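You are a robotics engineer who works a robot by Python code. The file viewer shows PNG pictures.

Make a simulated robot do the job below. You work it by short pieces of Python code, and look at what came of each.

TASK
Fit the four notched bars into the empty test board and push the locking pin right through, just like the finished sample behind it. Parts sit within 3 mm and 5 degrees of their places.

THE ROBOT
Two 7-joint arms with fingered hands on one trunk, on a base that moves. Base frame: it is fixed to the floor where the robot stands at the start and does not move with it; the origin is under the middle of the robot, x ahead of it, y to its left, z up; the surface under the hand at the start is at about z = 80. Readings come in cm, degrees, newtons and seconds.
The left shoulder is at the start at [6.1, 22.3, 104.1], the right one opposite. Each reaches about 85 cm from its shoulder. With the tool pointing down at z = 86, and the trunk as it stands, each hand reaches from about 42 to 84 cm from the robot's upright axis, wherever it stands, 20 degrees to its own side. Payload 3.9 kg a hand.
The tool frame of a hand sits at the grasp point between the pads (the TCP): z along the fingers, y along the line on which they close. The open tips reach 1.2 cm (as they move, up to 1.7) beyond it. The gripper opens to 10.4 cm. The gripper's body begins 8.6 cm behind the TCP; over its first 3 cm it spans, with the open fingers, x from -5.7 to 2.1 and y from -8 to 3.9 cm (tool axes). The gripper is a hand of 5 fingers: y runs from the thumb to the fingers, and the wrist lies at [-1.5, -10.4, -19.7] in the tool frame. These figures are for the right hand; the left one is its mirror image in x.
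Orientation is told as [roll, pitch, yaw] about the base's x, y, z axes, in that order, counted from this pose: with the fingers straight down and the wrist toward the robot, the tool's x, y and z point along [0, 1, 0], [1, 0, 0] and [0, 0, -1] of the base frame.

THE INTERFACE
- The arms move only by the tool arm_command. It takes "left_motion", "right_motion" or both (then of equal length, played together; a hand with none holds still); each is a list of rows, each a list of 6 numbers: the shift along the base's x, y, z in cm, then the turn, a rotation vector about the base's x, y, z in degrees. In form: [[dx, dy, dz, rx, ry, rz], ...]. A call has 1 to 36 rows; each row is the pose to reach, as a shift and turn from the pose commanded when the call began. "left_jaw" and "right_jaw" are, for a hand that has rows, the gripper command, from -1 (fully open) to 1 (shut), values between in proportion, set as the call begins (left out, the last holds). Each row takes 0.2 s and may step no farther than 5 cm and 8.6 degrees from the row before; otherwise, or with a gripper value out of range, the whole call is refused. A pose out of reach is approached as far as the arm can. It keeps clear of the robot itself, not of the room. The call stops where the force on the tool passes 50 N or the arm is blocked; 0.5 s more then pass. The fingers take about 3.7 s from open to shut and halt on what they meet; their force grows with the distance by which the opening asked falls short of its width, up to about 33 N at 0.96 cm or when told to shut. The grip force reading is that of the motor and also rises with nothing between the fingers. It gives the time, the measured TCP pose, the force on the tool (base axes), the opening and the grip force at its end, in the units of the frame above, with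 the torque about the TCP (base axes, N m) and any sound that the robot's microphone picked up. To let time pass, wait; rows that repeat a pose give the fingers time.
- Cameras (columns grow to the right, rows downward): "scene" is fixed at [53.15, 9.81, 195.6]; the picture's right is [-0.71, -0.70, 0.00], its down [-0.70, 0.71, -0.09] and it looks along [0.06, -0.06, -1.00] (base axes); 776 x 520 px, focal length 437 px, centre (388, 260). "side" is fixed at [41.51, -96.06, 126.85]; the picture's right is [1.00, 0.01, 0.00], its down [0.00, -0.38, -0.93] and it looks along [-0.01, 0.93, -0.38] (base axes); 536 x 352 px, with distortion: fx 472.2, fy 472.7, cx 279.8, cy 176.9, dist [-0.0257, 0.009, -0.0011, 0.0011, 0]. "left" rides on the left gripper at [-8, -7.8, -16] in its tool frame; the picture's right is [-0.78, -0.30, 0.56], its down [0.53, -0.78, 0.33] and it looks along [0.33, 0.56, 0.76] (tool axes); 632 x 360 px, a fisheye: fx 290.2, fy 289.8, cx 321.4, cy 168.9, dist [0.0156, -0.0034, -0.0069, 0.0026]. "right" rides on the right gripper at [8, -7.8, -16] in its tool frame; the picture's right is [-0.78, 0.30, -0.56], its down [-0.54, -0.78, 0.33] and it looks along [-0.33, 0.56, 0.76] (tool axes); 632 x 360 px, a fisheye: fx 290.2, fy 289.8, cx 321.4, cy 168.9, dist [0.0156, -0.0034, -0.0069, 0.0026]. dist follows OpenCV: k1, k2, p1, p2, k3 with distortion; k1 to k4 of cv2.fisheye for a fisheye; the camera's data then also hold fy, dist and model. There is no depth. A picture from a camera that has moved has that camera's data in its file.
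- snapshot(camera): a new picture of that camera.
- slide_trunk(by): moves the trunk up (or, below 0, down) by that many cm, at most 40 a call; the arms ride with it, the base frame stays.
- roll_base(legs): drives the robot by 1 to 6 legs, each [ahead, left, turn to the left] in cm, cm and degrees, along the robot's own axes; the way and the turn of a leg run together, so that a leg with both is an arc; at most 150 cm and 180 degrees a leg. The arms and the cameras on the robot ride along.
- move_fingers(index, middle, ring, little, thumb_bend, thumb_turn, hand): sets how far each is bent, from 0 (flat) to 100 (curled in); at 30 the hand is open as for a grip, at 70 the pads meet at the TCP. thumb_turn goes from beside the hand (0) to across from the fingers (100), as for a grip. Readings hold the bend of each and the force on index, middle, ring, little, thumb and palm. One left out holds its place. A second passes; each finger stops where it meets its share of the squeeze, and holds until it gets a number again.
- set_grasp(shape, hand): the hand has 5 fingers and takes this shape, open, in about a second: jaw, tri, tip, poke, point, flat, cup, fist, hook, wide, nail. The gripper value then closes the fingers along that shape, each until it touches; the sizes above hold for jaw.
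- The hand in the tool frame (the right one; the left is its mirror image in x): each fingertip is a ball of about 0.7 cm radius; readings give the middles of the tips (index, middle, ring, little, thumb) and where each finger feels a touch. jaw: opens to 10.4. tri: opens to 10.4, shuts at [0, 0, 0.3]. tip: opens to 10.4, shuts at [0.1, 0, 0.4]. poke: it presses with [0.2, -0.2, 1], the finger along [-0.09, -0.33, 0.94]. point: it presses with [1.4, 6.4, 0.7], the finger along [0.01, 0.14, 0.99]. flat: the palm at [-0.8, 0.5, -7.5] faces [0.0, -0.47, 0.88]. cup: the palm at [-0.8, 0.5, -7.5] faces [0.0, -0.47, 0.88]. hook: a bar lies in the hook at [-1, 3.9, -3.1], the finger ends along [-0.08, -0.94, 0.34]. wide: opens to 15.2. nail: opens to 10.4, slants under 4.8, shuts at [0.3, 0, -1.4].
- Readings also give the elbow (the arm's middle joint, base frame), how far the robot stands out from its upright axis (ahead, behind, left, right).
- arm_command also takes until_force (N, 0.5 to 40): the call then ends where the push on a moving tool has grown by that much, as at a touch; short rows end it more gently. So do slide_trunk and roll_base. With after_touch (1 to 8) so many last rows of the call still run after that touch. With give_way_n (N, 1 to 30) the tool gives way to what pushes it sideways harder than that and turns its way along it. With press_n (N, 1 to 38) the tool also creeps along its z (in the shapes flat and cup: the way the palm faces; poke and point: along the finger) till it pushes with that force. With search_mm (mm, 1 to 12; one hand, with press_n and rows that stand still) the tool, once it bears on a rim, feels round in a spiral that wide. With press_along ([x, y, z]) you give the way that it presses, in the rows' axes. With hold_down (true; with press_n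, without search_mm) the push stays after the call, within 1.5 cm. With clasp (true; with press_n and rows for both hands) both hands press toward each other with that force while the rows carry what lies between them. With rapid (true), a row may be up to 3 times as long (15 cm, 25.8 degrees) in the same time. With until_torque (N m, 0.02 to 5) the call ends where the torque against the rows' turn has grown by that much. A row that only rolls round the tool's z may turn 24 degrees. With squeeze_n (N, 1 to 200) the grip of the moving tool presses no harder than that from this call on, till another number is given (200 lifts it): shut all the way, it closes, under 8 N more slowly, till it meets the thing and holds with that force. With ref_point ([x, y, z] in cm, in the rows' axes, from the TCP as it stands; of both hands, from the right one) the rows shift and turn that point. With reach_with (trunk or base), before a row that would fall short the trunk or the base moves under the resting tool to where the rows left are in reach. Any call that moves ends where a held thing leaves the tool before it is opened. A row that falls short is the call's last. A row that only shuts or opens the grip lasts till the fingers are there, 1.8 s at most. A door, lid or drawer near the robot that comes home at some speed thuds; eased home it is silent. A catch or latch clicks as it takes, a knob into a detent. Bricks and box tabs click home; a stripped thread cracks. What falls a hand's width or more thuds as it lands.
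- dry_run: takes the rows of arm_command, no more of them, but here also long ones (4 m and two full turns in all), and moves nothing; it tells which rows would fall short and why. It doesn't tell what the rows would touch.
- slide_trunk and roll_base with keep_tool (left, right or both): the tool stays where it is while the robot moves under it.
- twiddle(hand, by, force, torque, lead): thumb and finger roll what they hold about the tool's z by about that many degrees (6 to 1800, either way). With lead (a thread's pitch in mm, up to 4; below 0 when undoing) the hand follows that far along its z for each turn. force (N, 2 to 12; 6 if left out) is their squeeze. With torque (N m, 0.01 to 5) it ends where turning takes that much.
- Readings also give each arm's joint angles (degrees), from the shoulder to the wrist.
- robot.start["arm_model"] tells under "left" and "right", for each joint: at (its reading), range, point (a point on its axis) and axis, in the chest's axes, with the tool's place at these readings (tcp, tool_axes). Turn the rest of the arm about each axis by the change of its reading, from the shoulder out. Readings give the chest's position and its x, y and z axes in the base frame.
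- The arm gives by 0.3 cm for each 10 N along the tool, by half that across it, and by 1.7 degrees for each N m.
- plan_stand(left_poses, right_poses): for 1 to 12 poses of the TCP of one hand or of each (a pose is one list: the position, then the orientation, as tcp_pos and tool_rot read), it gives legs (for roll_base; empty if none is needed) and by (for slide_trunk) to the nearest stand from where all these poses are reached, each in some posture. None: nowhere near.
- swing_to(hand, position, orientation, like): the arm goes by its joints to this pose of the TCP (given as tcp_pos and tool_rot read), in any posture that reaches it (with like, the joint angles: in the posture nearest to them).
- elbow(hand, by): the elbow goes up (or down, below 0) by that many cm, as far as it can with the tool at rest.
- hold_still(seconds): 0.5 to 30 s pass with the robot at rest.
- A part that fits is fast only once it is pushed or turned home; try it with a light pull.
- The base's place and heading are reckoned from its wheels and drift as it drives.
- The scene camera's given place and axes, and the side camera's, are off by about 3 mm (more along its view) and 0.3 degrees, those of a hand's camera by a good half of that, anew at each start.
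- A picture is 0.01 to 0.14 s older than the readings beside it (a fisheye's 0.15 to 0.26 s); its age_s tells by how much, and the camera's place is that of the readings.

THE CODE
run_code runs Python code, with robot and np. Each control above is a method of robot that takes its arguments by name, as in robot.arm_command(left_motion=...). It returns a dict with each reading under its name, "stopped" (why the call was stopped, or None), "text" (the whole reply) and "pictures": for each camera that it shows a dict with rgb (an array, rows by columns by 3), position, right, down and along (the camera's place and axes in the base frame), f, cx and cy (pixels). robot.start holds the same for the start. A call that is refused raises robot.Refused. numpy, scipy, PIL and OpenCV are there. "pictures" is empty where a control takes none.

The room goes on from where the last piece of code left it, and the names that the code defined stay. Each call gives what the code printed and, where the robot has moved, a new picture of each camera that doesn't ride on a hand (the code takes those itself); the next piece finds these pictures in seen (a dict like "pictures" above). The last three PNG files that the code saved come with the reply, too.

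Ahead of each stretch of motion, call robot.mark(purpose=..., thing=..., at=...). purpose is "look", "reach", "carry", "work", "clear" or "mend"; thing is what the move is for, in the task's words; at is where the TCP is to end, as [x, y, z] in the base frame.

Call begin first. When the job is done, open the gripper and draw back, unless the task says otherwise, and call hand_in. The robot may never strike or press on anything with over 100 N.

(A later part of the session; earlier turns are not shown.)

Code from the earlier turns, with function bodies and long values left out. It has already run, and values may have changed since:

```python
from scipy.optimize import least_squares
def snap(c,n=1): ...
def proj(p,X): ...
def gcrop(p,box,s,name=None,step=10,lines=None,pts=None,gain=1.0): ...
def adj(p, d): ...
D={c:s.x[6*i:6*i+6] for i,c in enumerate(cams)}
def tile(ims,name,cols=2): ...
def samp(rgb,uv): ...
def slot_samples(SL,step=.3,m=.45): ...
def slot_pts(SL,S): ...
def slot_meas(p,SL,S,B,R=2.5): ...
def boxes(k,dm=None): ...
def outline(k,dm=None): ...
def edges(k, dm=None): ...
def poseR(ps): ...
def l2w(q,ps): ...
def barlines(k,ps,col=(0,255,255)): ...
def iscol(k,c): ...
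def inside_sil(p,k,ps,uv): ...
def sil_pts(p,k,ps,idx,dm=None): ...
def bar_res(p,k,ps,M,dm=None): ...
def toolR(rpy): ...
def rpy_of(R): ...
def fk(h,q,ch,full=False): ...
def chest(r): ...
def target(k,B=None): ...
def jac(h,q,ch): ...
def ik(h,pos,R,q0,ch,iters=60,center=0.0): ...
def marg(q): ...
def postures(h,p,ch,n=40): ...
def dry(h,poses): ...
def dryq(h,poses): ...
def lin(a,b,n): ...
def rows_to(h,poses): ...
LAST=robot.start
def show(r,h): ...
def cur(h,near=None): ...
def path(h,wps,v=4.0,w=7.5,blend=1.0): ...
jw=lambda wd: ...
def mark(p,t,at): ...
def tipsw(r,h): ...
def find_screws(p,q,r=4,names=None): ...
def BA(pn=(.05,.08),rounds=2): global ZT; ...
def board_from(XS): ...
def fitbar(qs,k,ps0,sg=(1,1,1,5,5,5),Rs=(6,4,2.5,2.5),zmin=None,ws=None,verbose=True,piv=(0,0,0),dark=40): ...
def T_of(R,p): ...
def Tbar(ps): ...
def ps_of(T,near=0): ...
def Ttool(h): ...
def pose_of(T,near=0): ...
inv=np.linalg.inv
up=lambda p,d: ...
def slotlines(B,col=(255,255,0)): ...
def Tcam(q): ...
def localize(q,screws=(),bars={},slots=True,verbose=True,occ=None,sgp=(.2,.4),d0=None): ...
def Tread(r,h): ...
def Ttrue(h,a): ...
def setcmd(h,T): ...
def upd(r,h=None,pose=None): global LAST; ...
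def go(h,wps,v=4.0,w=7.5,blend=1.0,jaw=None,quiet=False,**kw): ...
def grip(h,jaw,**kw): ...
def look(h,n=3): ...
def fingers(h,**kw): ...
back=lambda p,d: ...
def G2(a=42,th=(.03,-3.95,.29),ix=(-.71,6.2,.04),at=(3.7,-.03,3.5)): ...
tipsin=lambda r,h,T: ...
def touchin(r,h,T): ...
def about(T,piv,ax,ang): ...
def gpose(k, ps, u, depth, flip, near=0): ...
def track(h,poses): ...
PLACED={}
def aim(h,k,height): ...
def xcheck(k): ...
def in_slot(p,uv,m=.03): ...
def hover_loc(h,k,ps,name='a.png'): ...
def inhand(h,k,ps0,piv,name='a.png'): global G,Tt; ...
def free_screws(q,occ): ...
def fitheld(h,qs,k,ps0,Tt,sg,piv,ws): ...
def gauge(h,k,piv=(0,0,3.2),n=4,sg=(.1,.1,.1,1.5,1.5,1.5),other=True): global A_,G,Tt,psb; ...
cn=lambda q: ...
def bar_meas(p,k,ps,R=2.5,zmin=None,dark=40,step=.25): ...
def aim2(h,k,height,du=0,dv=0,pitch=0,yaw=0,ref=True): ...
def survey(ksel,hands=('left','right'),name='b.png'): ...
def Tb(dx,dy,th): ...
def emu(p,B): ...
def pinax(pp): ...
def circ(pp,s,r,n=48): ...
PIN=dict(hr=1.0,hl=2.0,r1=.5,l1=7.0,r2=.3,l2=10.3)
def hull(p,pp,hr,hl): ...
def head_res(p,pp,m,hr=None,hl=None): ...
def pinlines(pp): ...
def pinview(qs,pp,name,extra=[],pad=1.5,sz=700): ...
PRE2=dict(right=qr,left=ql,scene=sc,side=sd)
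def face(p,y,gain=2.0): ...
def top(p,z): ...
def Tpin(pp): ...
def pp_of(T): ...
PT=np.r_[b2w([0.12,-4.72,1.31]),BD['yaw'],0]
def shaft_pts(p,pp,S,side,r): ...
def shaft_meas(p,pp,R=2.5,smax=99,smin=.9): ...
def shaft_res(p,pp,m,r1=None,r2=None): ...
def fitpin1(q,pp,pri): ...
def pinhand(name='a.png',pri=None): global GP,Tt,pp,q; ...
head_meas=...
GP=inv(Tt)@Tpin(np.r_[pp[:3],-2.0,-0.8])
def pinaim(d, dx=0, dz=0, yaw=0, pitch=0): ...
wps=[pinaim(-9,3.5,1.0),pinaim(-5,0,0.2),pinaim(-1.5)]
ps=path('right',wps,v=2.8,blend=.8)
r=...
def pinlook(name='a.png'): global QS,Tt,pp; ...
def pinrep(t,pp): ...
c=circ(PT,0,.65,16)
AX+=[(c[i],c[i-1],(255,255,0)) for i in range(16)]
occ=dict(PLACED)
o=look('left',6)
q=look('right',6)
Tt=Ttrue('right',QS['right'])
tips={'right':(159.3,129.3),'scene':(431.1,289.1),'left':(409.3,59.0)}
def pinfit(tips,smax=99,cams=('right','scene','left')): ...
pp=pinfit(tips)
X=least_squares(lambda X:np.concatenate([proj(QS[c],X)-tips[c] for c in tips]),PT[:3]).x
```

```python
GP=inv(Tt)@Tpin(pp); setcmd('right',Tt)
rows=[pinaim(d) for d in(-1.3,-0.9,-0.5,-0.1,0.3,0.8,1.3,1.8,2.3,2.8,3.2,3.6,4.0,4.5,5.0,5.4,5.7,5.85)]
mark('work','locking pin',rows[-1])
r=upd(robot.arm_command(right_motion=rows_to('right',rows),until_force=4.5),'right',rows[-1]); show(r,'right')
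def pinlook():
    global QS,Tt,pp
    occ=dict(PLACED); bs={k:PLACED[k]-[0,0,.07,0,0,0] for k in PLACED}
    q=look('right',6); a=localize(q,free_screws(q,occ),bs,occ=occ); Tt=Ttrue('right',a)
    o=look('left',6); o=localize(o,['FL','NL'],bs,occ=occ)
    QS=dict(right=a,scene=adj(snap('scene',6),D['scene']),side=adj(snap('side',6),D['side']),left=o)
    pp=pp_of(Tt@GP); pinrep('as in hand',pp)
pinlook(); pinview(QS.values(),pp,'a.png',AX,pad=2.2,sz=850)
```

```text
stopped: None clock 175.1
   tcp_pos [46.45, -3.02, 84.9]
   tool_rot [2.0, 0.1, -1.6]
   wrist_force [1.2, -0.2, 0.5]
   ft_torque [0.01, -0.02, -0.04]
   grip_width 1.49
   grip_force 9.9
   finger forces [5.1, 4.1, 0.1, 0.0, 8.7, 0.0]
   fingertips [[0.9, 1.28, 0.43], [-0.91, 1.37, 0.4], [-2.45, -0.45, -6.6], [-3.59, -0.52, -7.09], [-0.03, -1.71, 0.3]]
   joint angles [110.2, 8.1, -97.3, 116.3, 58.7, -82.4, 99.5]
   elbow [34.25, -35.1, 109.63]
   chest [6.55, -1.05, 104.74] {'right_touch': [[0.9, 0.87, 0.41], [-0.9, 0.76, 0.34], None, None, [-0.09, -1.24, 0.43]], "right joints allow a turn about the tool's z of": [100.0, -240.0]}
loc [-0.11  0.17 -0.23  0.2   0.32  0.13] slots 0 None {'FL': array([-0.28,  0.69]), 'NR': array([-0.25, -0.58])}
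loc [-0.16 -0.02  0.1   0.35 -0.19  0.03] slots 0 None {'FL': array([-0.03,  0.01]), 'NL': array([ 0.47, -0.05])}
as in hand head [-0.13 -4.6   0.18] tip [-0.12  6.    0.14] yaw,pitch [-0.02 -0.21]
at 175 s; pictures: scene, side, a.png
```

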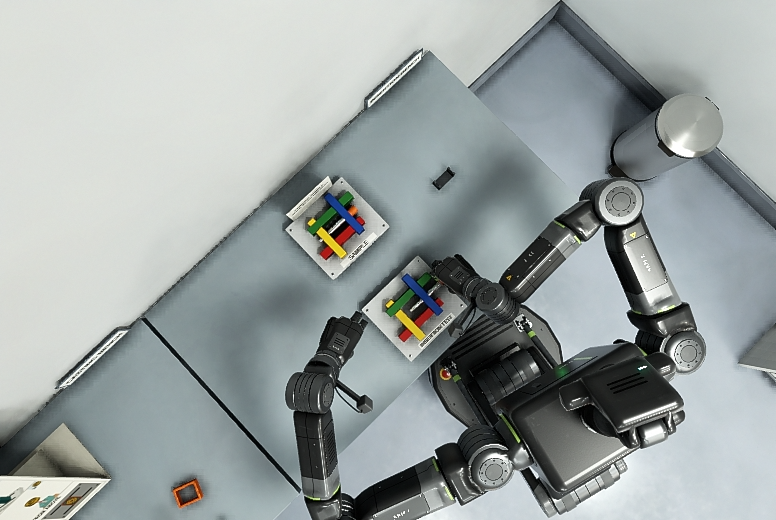

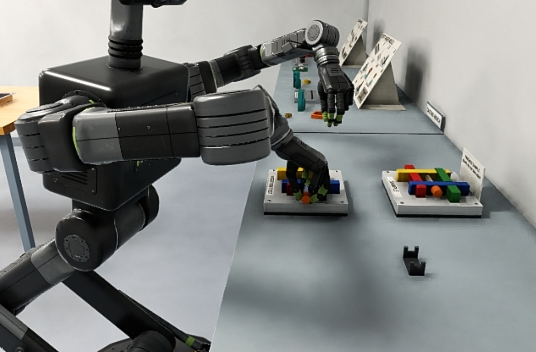

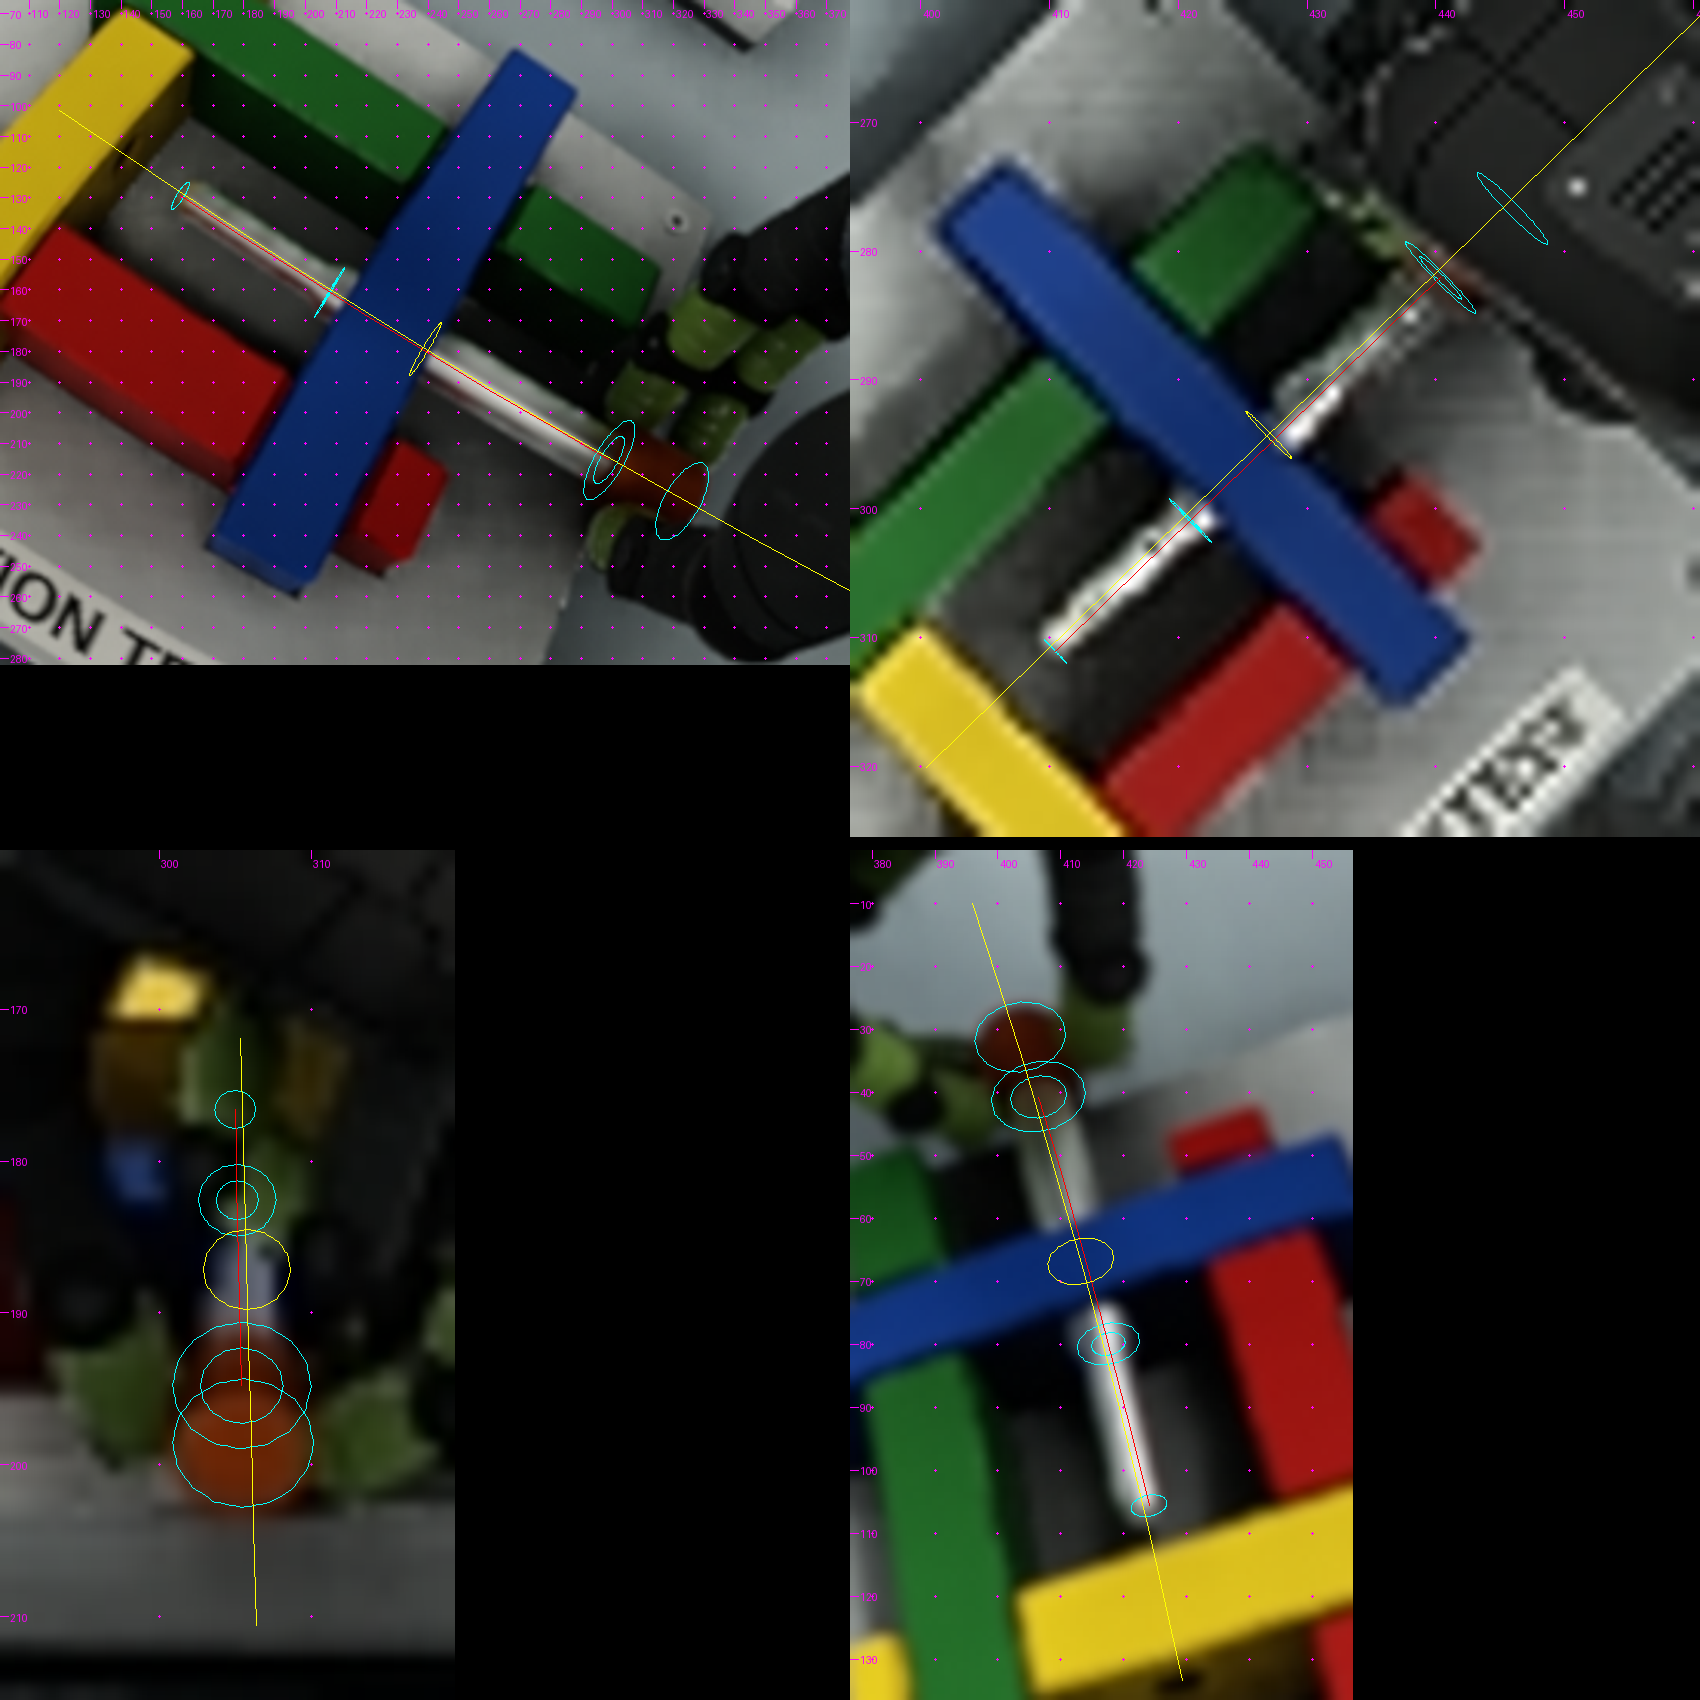

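```python
p=cur('right'); a,e1,e2=pinax(PT)
def sh(p,dx,dy,dz,roll=None):
    o=p.copy(); o[:3]+=dx*e1+dy*a+dz*e2
    if roll is not None: o[3]=roll
    return o
rows=[p,p,sh(p,0.05,-0.4,0),sh(p,0.25,-1.4,0),sh(p,0.7,-2.3,-.05),sh(p,1.7,-2.6,-.15),sh(p,2.7,-2.6,-.22),sh(p,3.15,-2.5,-.25)]
o=dryq('right',rows+[sh(p,3.15,2.9,-.25)]); print(o)
if 'every' in o:
    mark('reach','locking pin',rows[-1])
    r=upd(robot.arm_command(right_motion=rows_to('right',rows),right_jaw=float(jw(5.0))),'right',rows[-1]); show(r,'right')
    ppi=pp.copy(); pinlook(); pp=ppi
    tp=tipsin(LAST,'right',Tt); print('tips rel hole',(np.c_[tp,np.ones(5)]@inv(Tpin(PT)).T)[:,:3])
    pinview(QS.values(),pp,'a.png',AX,pad=4.5,sz=850)
    gcrop(QS['side'],(270,150,370,220),12,'b.png',step=0,lines=AX,pts=list(tp),gain=1.8)
```

```text
every row is in reach
stopped: None clock 178.5
   tcp_pos [49.45, -5.68, 84.69]
   tool_rot [2.0, 0.1, -1.6]
   wrist_force [-1.0, -0.4, 0.9]
   ft_torque [0.02, 0.01, 0.01]
   grip_width 4.97
   grip_force 0.1
   finger forces [0.1, 0.0, 0.1, 0.1, 0.1, 0.1]
   fingertips [[0.94, 3.26, 0.4], [-0.89, 3.25, 0.42], [-2.47, -0.71, -5.54], [-3.79, -0.82, -6.22], [0.0, -3.3, 0.28]]
   joint angles [109.8, 12.2, -98.4, 112.7, 58.5, -77.8, 93.2]
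   elbow [33.42, -37.4, 109.18]
   chest [6.54, -1.05, 104.75] {"right joints allow a turn about the tool's z of": [110.0, -220.0]}
loc [ 0.08  0.16 -0.03 -0.01  0.3  -0.04] slots 0 None {'FR': array([-0.12,  0.38]), 'FL': array([0.07, 0.27])}
loc [-0.16 -0.05  0.12  0.27 -0.17  0.  ] slots 0 None {'FL': array([ 0.02, -0.09]), 'NL': array([ 0.53, -0.03])}
as in hand head [ 2.99 -7.09 -0.08] tip [ 2.98  3.51 -0.14] yaw,pitch [ 0.05 -0.33]
tips rel hole [[  6.41  -6.99  -0.07]
 [  6.41  -8.82  -0.16]
 [  2.46 -10.61   5.75]
 [  2.36 -11.95   6.39]
 [ -0.14  -7.95   0.03]]
at 178 s; pictures: scene, side, a.png, b.png
```

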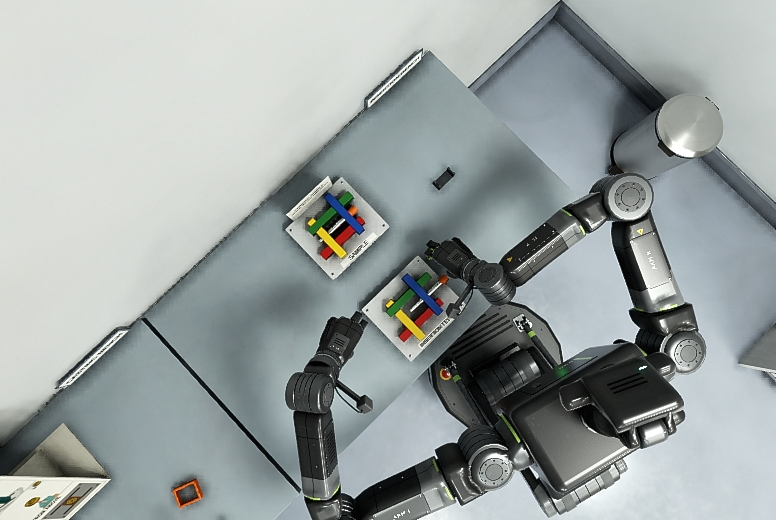

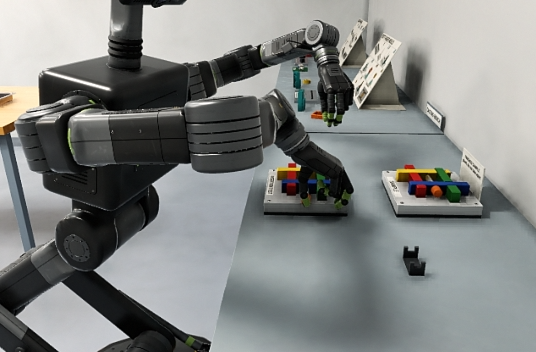

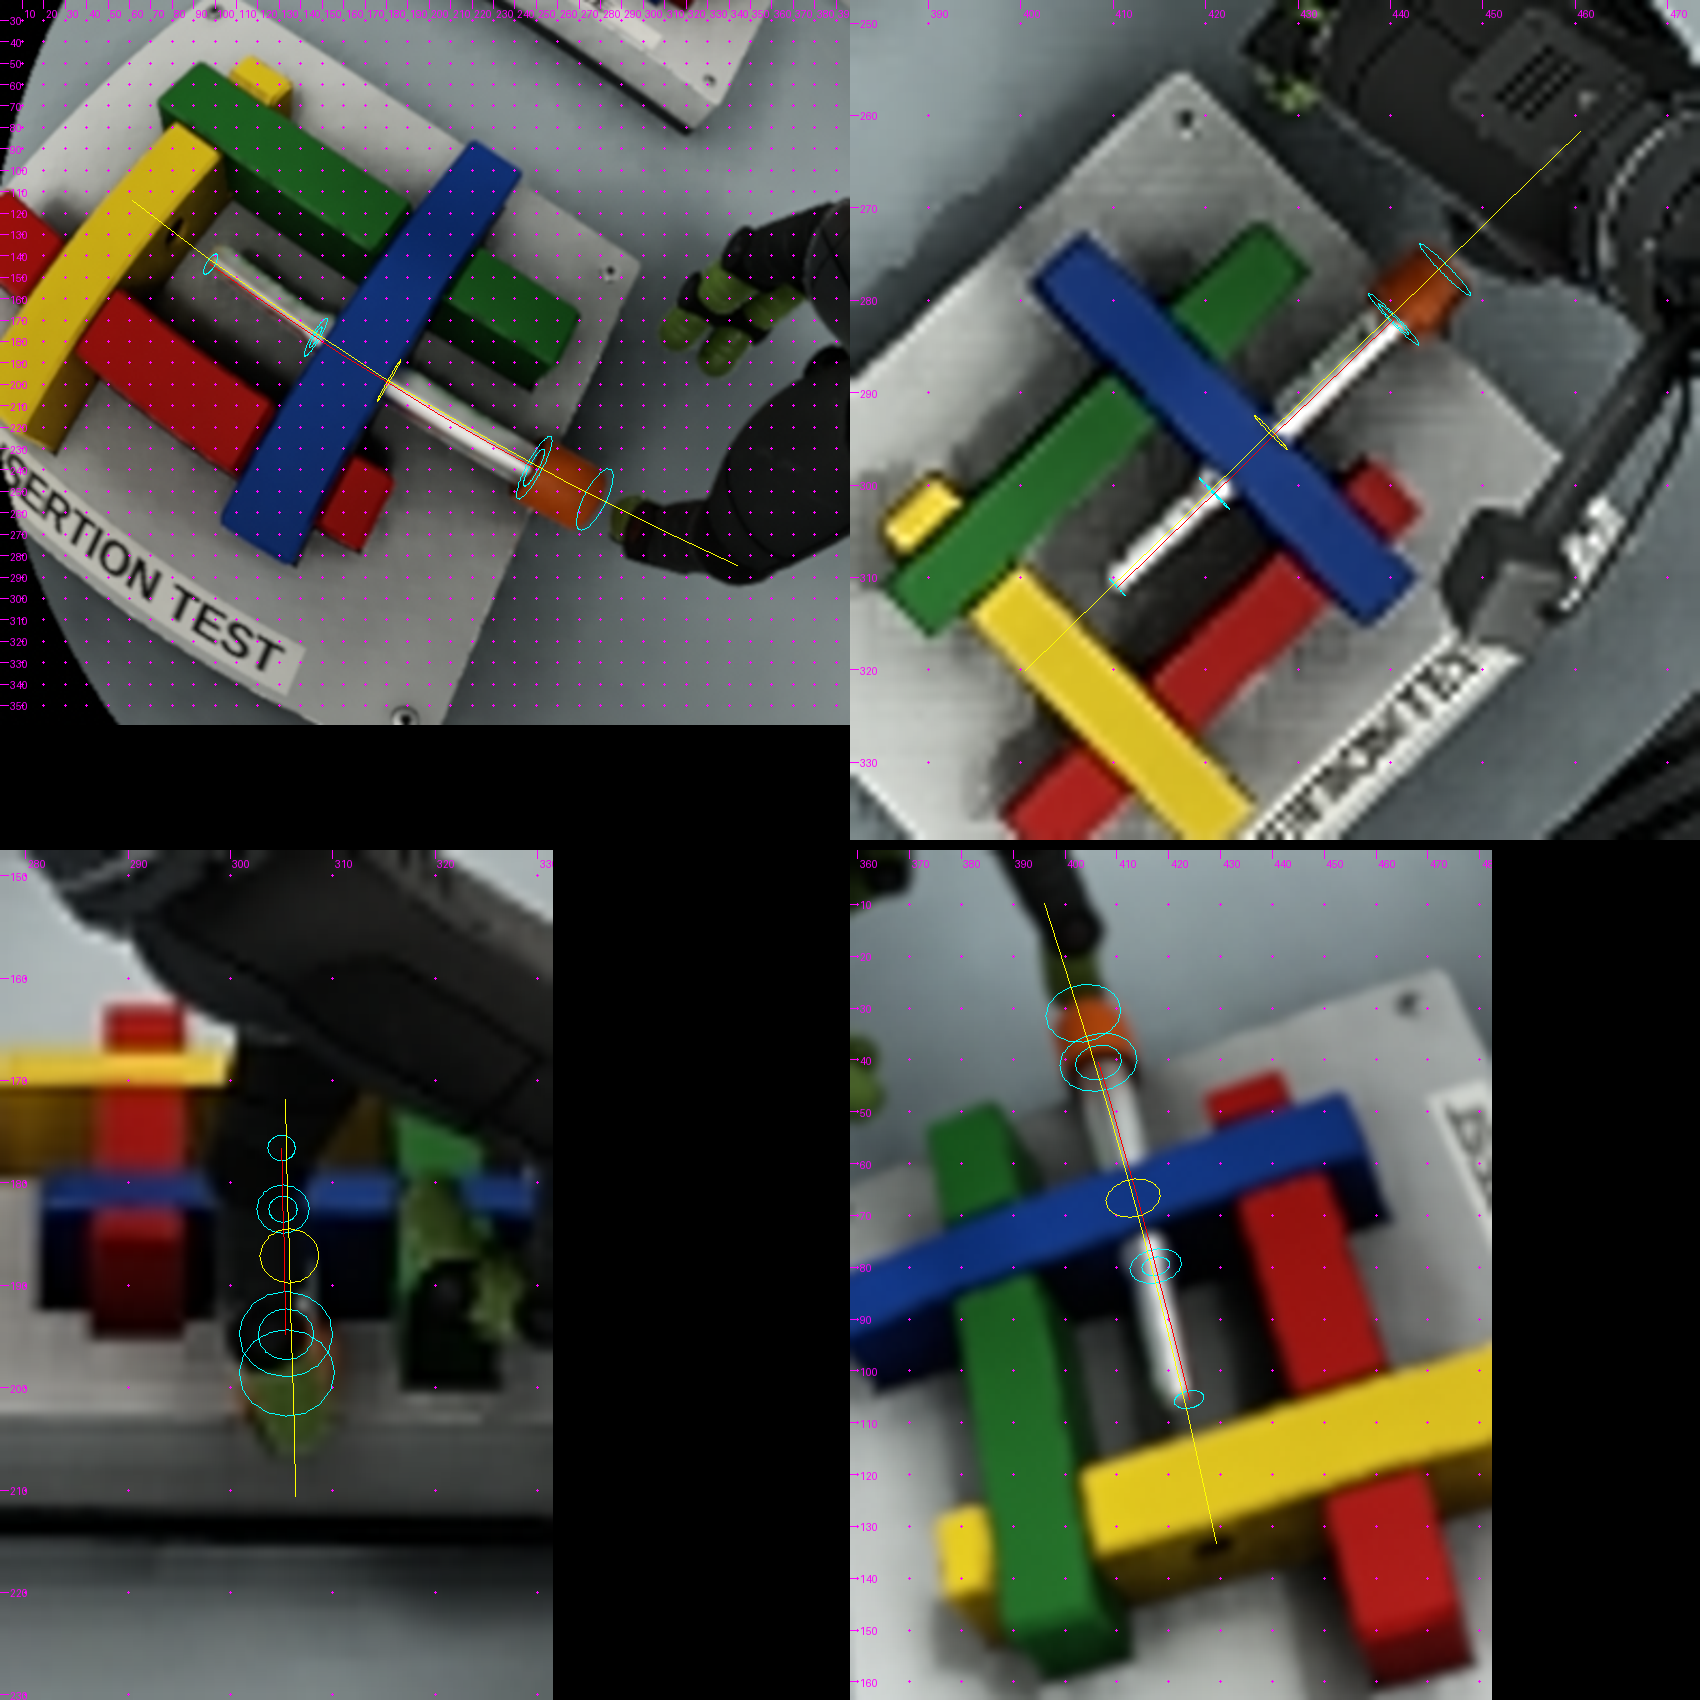

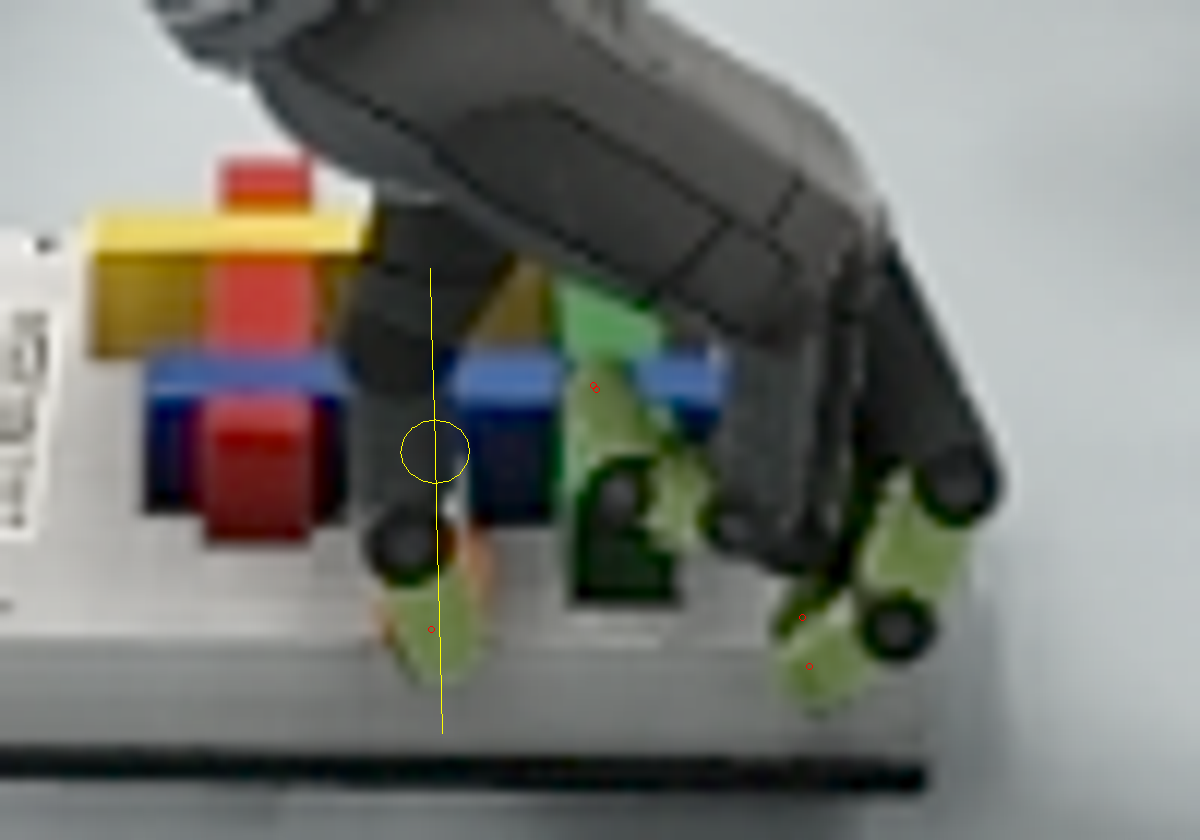

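```python
p=cur('right')
rows=[sh(p,0.08,d,0.1) for d in(0.3,0.6,0.9,1.2,1.5,1.8,2.1,2.4,2.7,3.0,3.4,3.8,4.2,4.6,4.9,5.1,5.3,5.5,5.7)]
mark('work','locking pin',sh(p,0.08,5.2,0.1))
r=upd(robot.arm_command(right_motion=rows_to('right',rows),until_force=7),'right',rows[-1]); show(r,'right')
pinlook(); pp=PT.copy()
tp=tipsin(LAST,'right',Tt); print('tips rel hole',(np.c_[tp,np.ones(5)]@inv(Tpin(PT)).T)[:,:3])
pinview(QS.values(),pp,'a.png',[],pad=3.5,sz=850)
```

```text
stopped: stopped in row 13 (right hand): the force on the tool changed by as much as was asked; the commanded pose now lies on the row's line, as far along as the tool got clock 181.5
   tcp_pos [49.69, -2.98, 84.85]
   tool_rot [1.7, 0.2, -1.2]
   wrist_force [-0.5, -8.6, -1.4]
   ft_torque [-0.01, 0.0, 0.25]
   grip_width 5.01
   grip_force 0.1
   finger forces [0.1, 0.0, 0.0, 0.0, 8.0, 0.0]
   fingertips [[0.94, 3.26, 0.4], [-0.89, 3.25, 0.42], [-2.47, -0.71, -5.54], [-3.79, -0.82, -6.22], [-0.29, -3.41, 0.25]]
   joint angles [109.6, 7.1, -97.9, 109.3, 59.1, -79.0, 93.8]
   elbow [34.7, -34.5, 109.2]
   chest [6.64, -1.13, 104.91] {'right_touch': [None, None, None, None, [0.37, -3.42, 0.15]], "right joints allow a turn about the tool's z of": [110.0, -200.0], 'stopped in row 13 (right hand)': "the force on the tool changed by as much as was asked; the commanded pose now lies on the row's line, as far along as the tool got"}
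loc [-0.24  0.23 -0.04  0.37  0.4   0.13] slots 0 None {'FL': array([-0.06,  0.05])}
loc [-0.22 -0.08  0.1   0.28 -0.06  0.09] slots 0 None {'FL': array([-0.  ,  0.18]), 'NL': array([0.48, 0.2 ])}
as in hand head [ 3.22 -4.33 -0.06] tip [ 3.14  6.27 -0.18] yaw,pitch [ 0.47 -0.63]
tips rel hole [[ 6.65 -4.2  -0.04]
 [ 6.65 -6.03 -0.11]
 [ 2.68 -7.82  5.78]
 [ 2.58 -9.16  6.42]
 [-0.01 -5.5   0.05]]
at 181 s; pictures: scene, side, a.png
```

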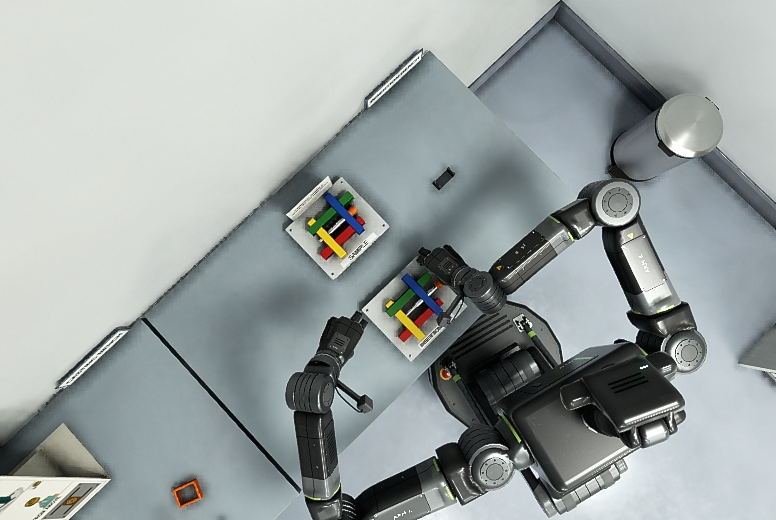

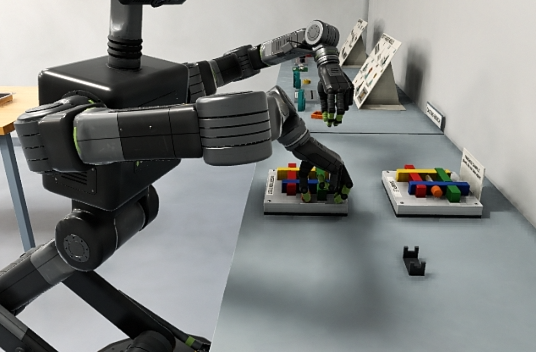

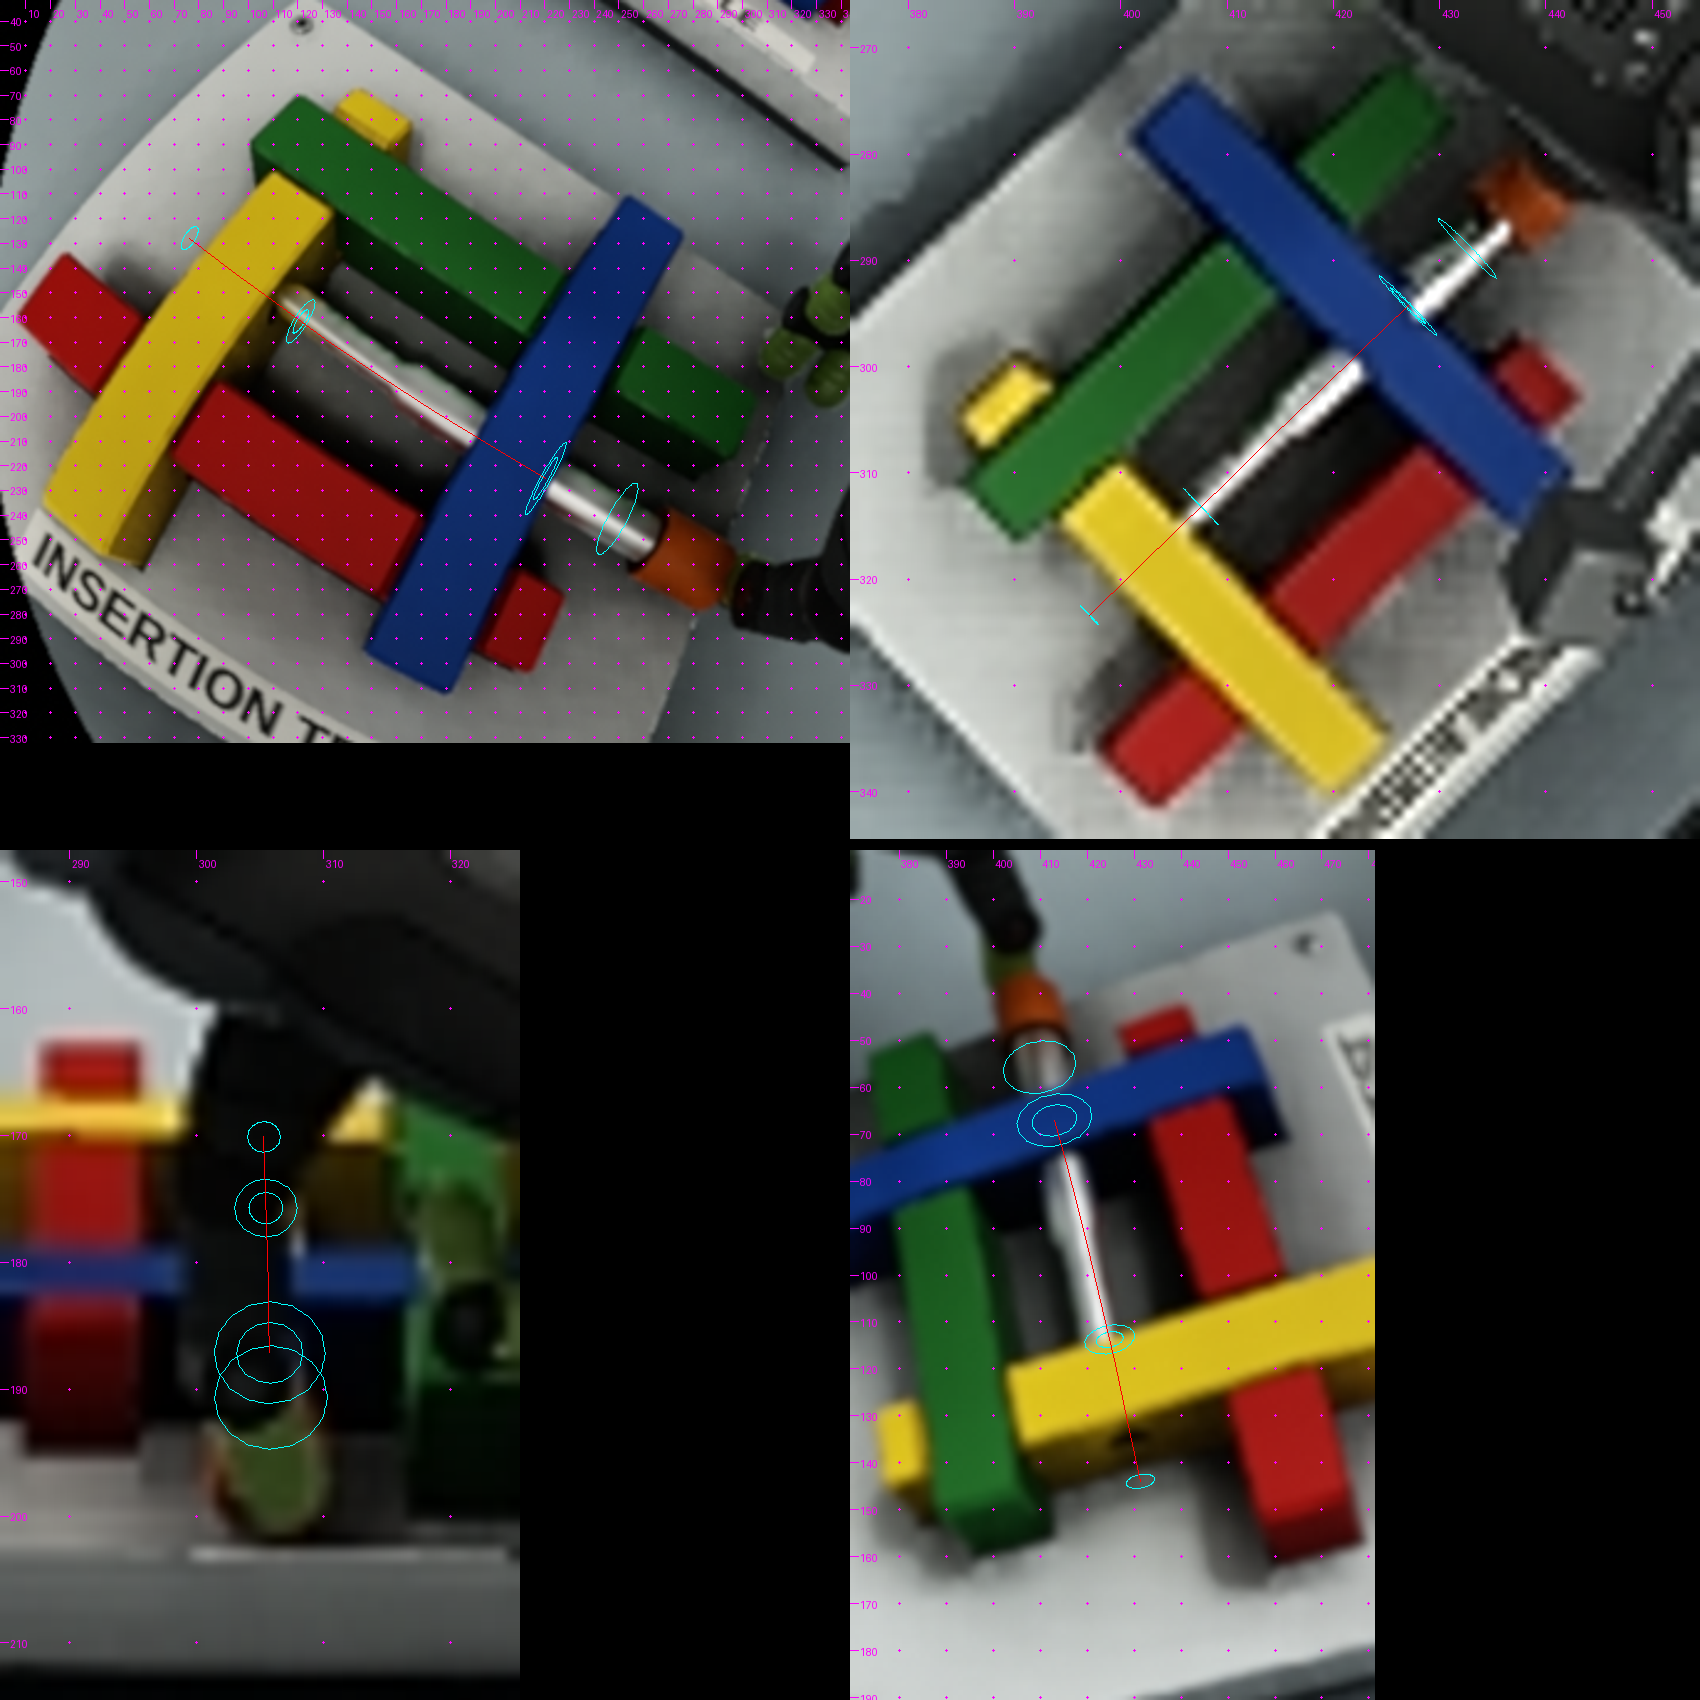

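```python
def pinfree(pp,tips={}):
    p0=pp.copy()
    for it in range(4):
        d0=(inv(Tpin(PT))@np.r_[pp[:3],1])[1]
        MH={c:head_meas(QS[c],pp,2.2) for c in('right','scene','left')}; MS={}
        for c,rg in(('right',[(-9,-.3),(2.6,7.2)]),('scene',[(-9,-.5),(2.3,7.2)]),('left',[(-9,-1.4),(2.3,6.2)])):
            m=shaft_meas(QS[c],pp,(3 if it<2 else 2) if c!='scene' else 1.4,smin=.6); ok=np.any([(m[0]+d0>lo)&(m[0]+d0<hi) for lo,hi in rg],0); MS[c]=tuple(v[ok] for v in m)
        def f(x):
            T=inv(Tpin(PT))@Tpin(x); c=(T@[0,.95-T[1,3],0,1])[[0,2]]
            return np.concatenate([head_res(QS[c],x,MH[c])/.7 for c in MH]+[shaft_res(QS[c],x,MS[c])/1.2 for c in MS]+[(proj(QS[c],x[:3]+PIN['l2']*pinax(x)[0])-tips[c])/.6 for c in tips]+[c/.05,(x[3:]-p0[3:])/4])
        s=least_squares(f,pp,loss='soft_l1'); pp=s.x
    print('sd',np.sqrt(np.diag(np.linalg.inv(s.jac.T@s.jac))),{c:len(m[0]) for c,m in MS.items()},{c:len(m[0]) for c,m in MH.items()}); pinrep('fit',pp); return pp
pp=pinfree(np.r_[PT[:3]-2.9*a-0.15*e2-0.08*e1,PT[3]-1.5,3.0])
qa=QS['right']
tile([gcrop(qa,(85,125,175,205),9,step=10,gain=1.6),gcrop(qa,(85,125,175,205),9,step=10,gain=1.6,lines=pinlines(pp)+AX),gcrop(qa,(205,205,315,295),7.4,step=10,gain=1.6,lines=pinlines(pp)+AX),gcrop(QS['scene'],(395,275,445,322),15,step=10,lines=pinlines(pp)+AX)],'a.png')
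for k in('blue','yellow'):
    ps=fitbar(list(QS.values()),k,target(k),sg=(.1,.1,.3,.5,2,2),Rs=(2.5,2.5),zmin=83.6)
```

```text
sd [0.01 0.03 0.04 0.22 0.79] {'right': 51, 'scene': 54, 'left': 40} {'right': 97, 'scene': 22, 'left': 36}
fit head [-0.05 -3.06 -0.27] tip [0.17 7.49 0.77] yaw,pitch [-1.21  5.6 ]
blue [46.6   3.37 81.15 -1.73  0.68  0.2 ] n [71, 68, 31, 70] rms [0.15 0.39 0.28 0.35] sd [0.01 0.03 0.01 0.06 0.42 0.16]
yellow [ 46.84  10.99  81.12 178.48  -1.13  -0.12] n [61, 64, 41, 62] rms [0.19 0.19 0.35 0.22] sd [0.01 0.06 0.01 0.09 0.89 0.16]
at 181 s; pictures: a.png
```

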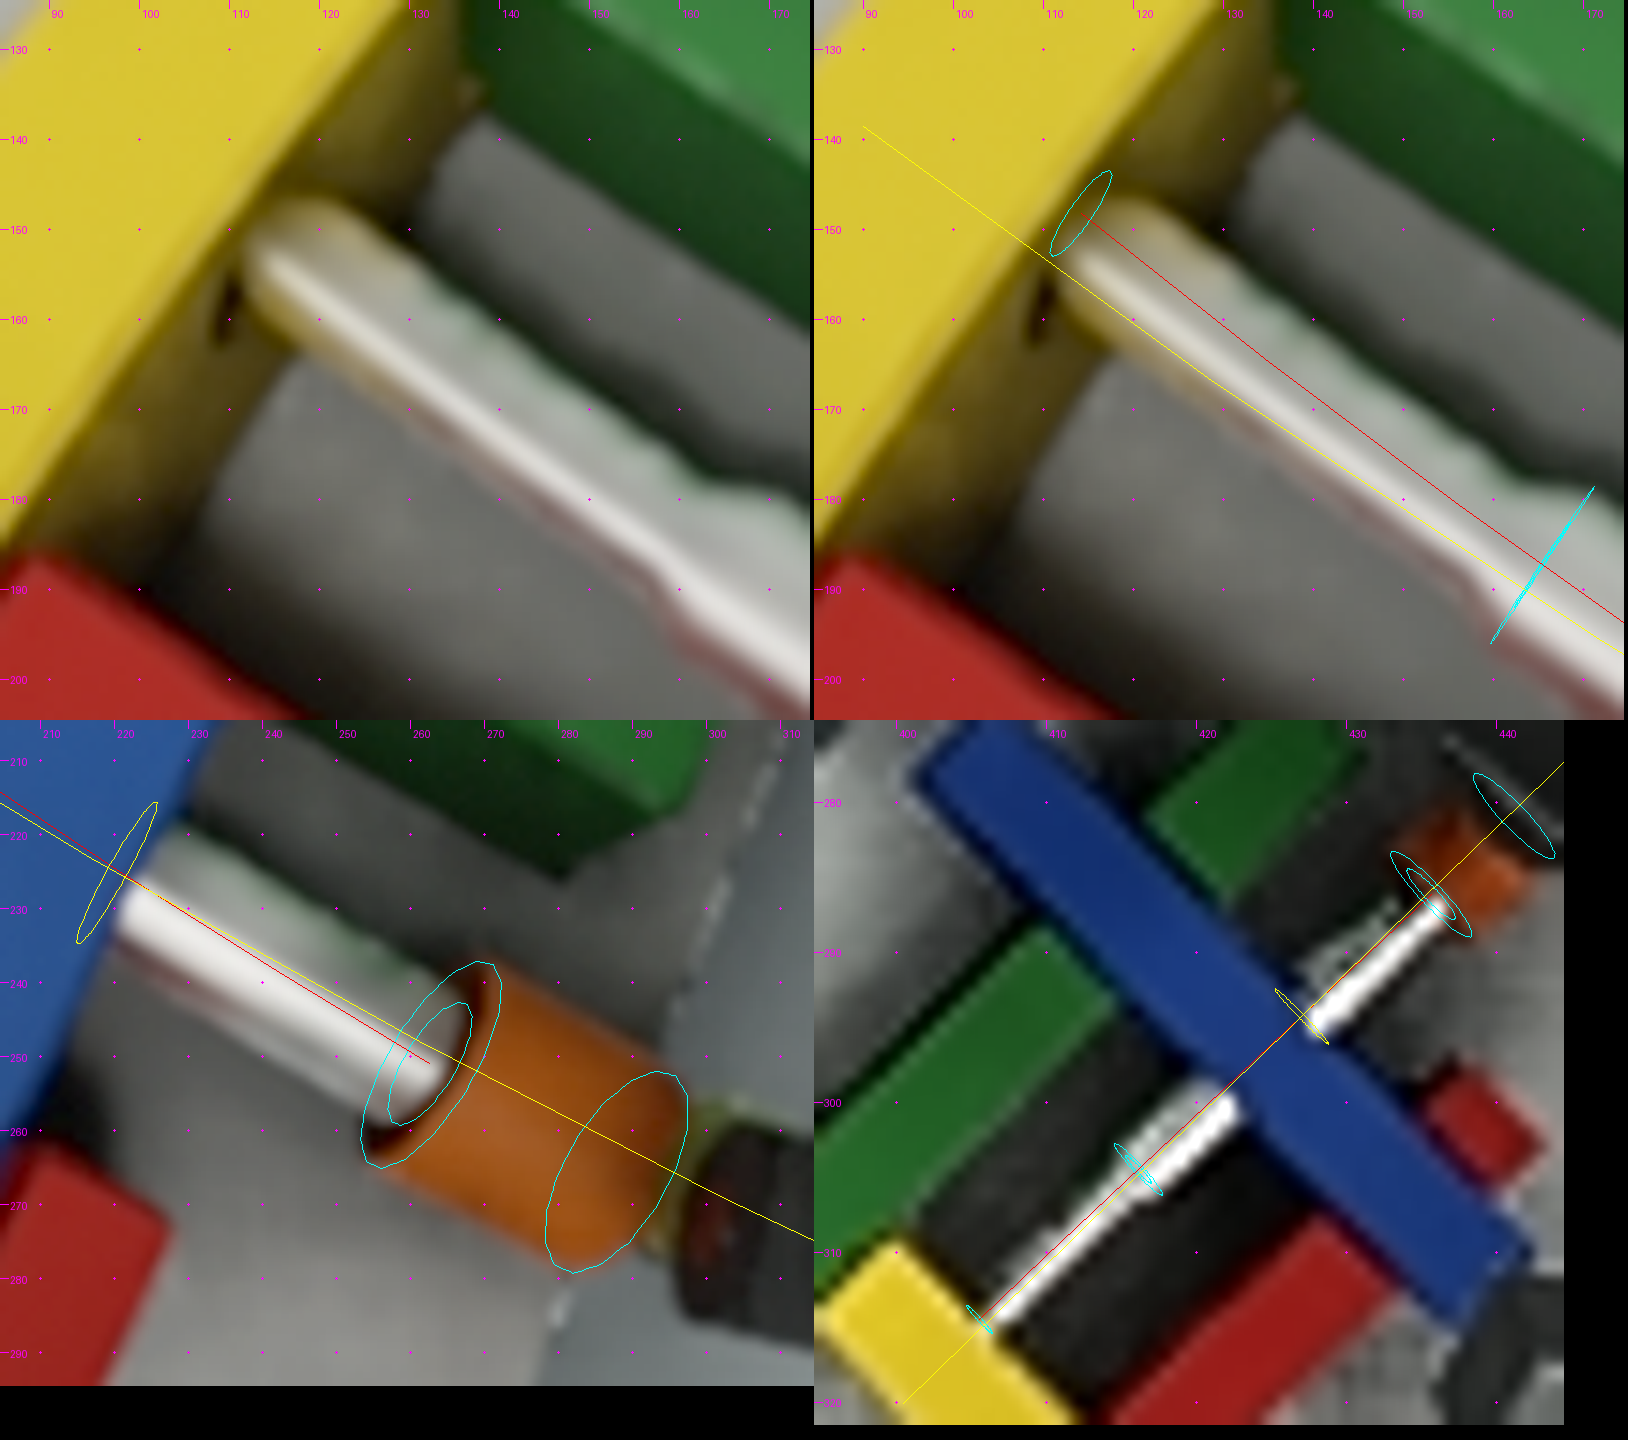

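```python
p=cur('right')
rows=[sh(p,0.02,-0.25,0.05),sh(p,0.06,-0.42,0.17),sh(p,0.11,-0.48,0.3),sh(p,0.15,-0.5,0.42)]
mark('work','locking pin',rows[-1])
r=upd(robot.arm_command(right_motion=rows_to('right',rows)),'right',rows[-1]); show(r,'right')
def pincheck(p0):
    global pp
    pinlook(); pp=pinfree(p0); qa=QS['right']
    tp=tipsin(LAST,'right',Tt); print('thumb rel hole',(np.c_[tp,np.ones(5)]@inv(Tpin(PT)).T)[4,:3])
    u=proj(qa,PT[:3]+7.5*a).astype(int); b1=(u[0]-25,u[1]-32,u[0]+65,u[1]+48); u=proj(qa,PT[:3]).astype(int); b2=(u[0]-15,u[1]-22,u[0]+95,u[1]+68)
    tile([gcrop(qa,b1,9,step=10,gain=1.6),gcrop(qa,b1,9,step=10,gain=1.6,lines=pinlines(pp)+AX),gcrop(qa,b2,7.4,step=10,gain=1.6,lines=pinlines(pp)+AX),gcrop(QS['scene'],(395,275,445,322),15,step=10,lines=pinlines(pp)+AX)],'a.png')
    fitbar(list(QS.values()),'blue',target('blue'),sg=(.1,.1,.3,.5,2,2),Rs=(2.5,2.5),zmin=83.6)
pincheck(np.r_[PT[:3]-2.95*a,PT[3],1.0])
```

```text
stopped: None clock 182.8
   tcp_pos [49.82, -3.45, 85.24]
   tool_rot [1.7, 0.1, -1.1]
   wrist_force [-0.3, -5.9, 0.6]
   ft_torque [-0.04, 0.0, 0.18]
   grip_width 4.96
   grip_force 0.0
   finger forces [0.0, 0.0, 0.0, 0.0, 6.4, 0.0]
   fingertips [[0.94, 3.26, 0.4], [-0.89, 3.25, 0.42], [-2.47, -0.71, -5.54], [-3.79, -0.82, -6.22], [0.19, -3.27, 0.28]]
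   joint angles [110.0, 8.0, -97.5, 109.7, 59.5, -79.0, 93.2]
   elbow [34.3, -35.06, 109.35]
   chest [6.65, -1.1, 104.91] {'right_touch': [None, None, None, None, [0.77, -3.36, 0.27]], "right joints allow a turn about the tool's z of": [110.0, -210.0]}
loc [-0.14  0.19  0.12  0.36  0.45  0.24] slots 0 None {'FL': array([-0.03,  0.11])}
loc [-0.21 -0.27  0.15  0.03 -0.06  0.36] slots 0 None {'FL': array([-0.01,  0.32]), 'NL': array([0.55, 0.02])}
as in hand head [ 3.24 -4.88  0.28] tip [3.15 5.72 0.17] yaw,pitch [ 0.47 -0.57]
sd [0.01 0.02 0.05 0.23 0.81] {'right': 49, 'scene': 54, 'left': 40} {'right': 104, 'scene': 32, 'left': 37}
fit head [ 0.08 -3.05 -0.  ] tip [0.12 7.51 0.84] yaw,pitch [-0.25  4.55]
thumb rel hole [ 0.13 -5.57  0.36]
blue [46.58  3.45 81.27 -1.74  1.67  1.35] n [112, 77, 26, 71] rms [0.31 0.36 0.24 0.35] sd [0.01 0.07 0.02 0.05 0.85 0.17]
at 183 s; pictures: scene, side, a.png
```

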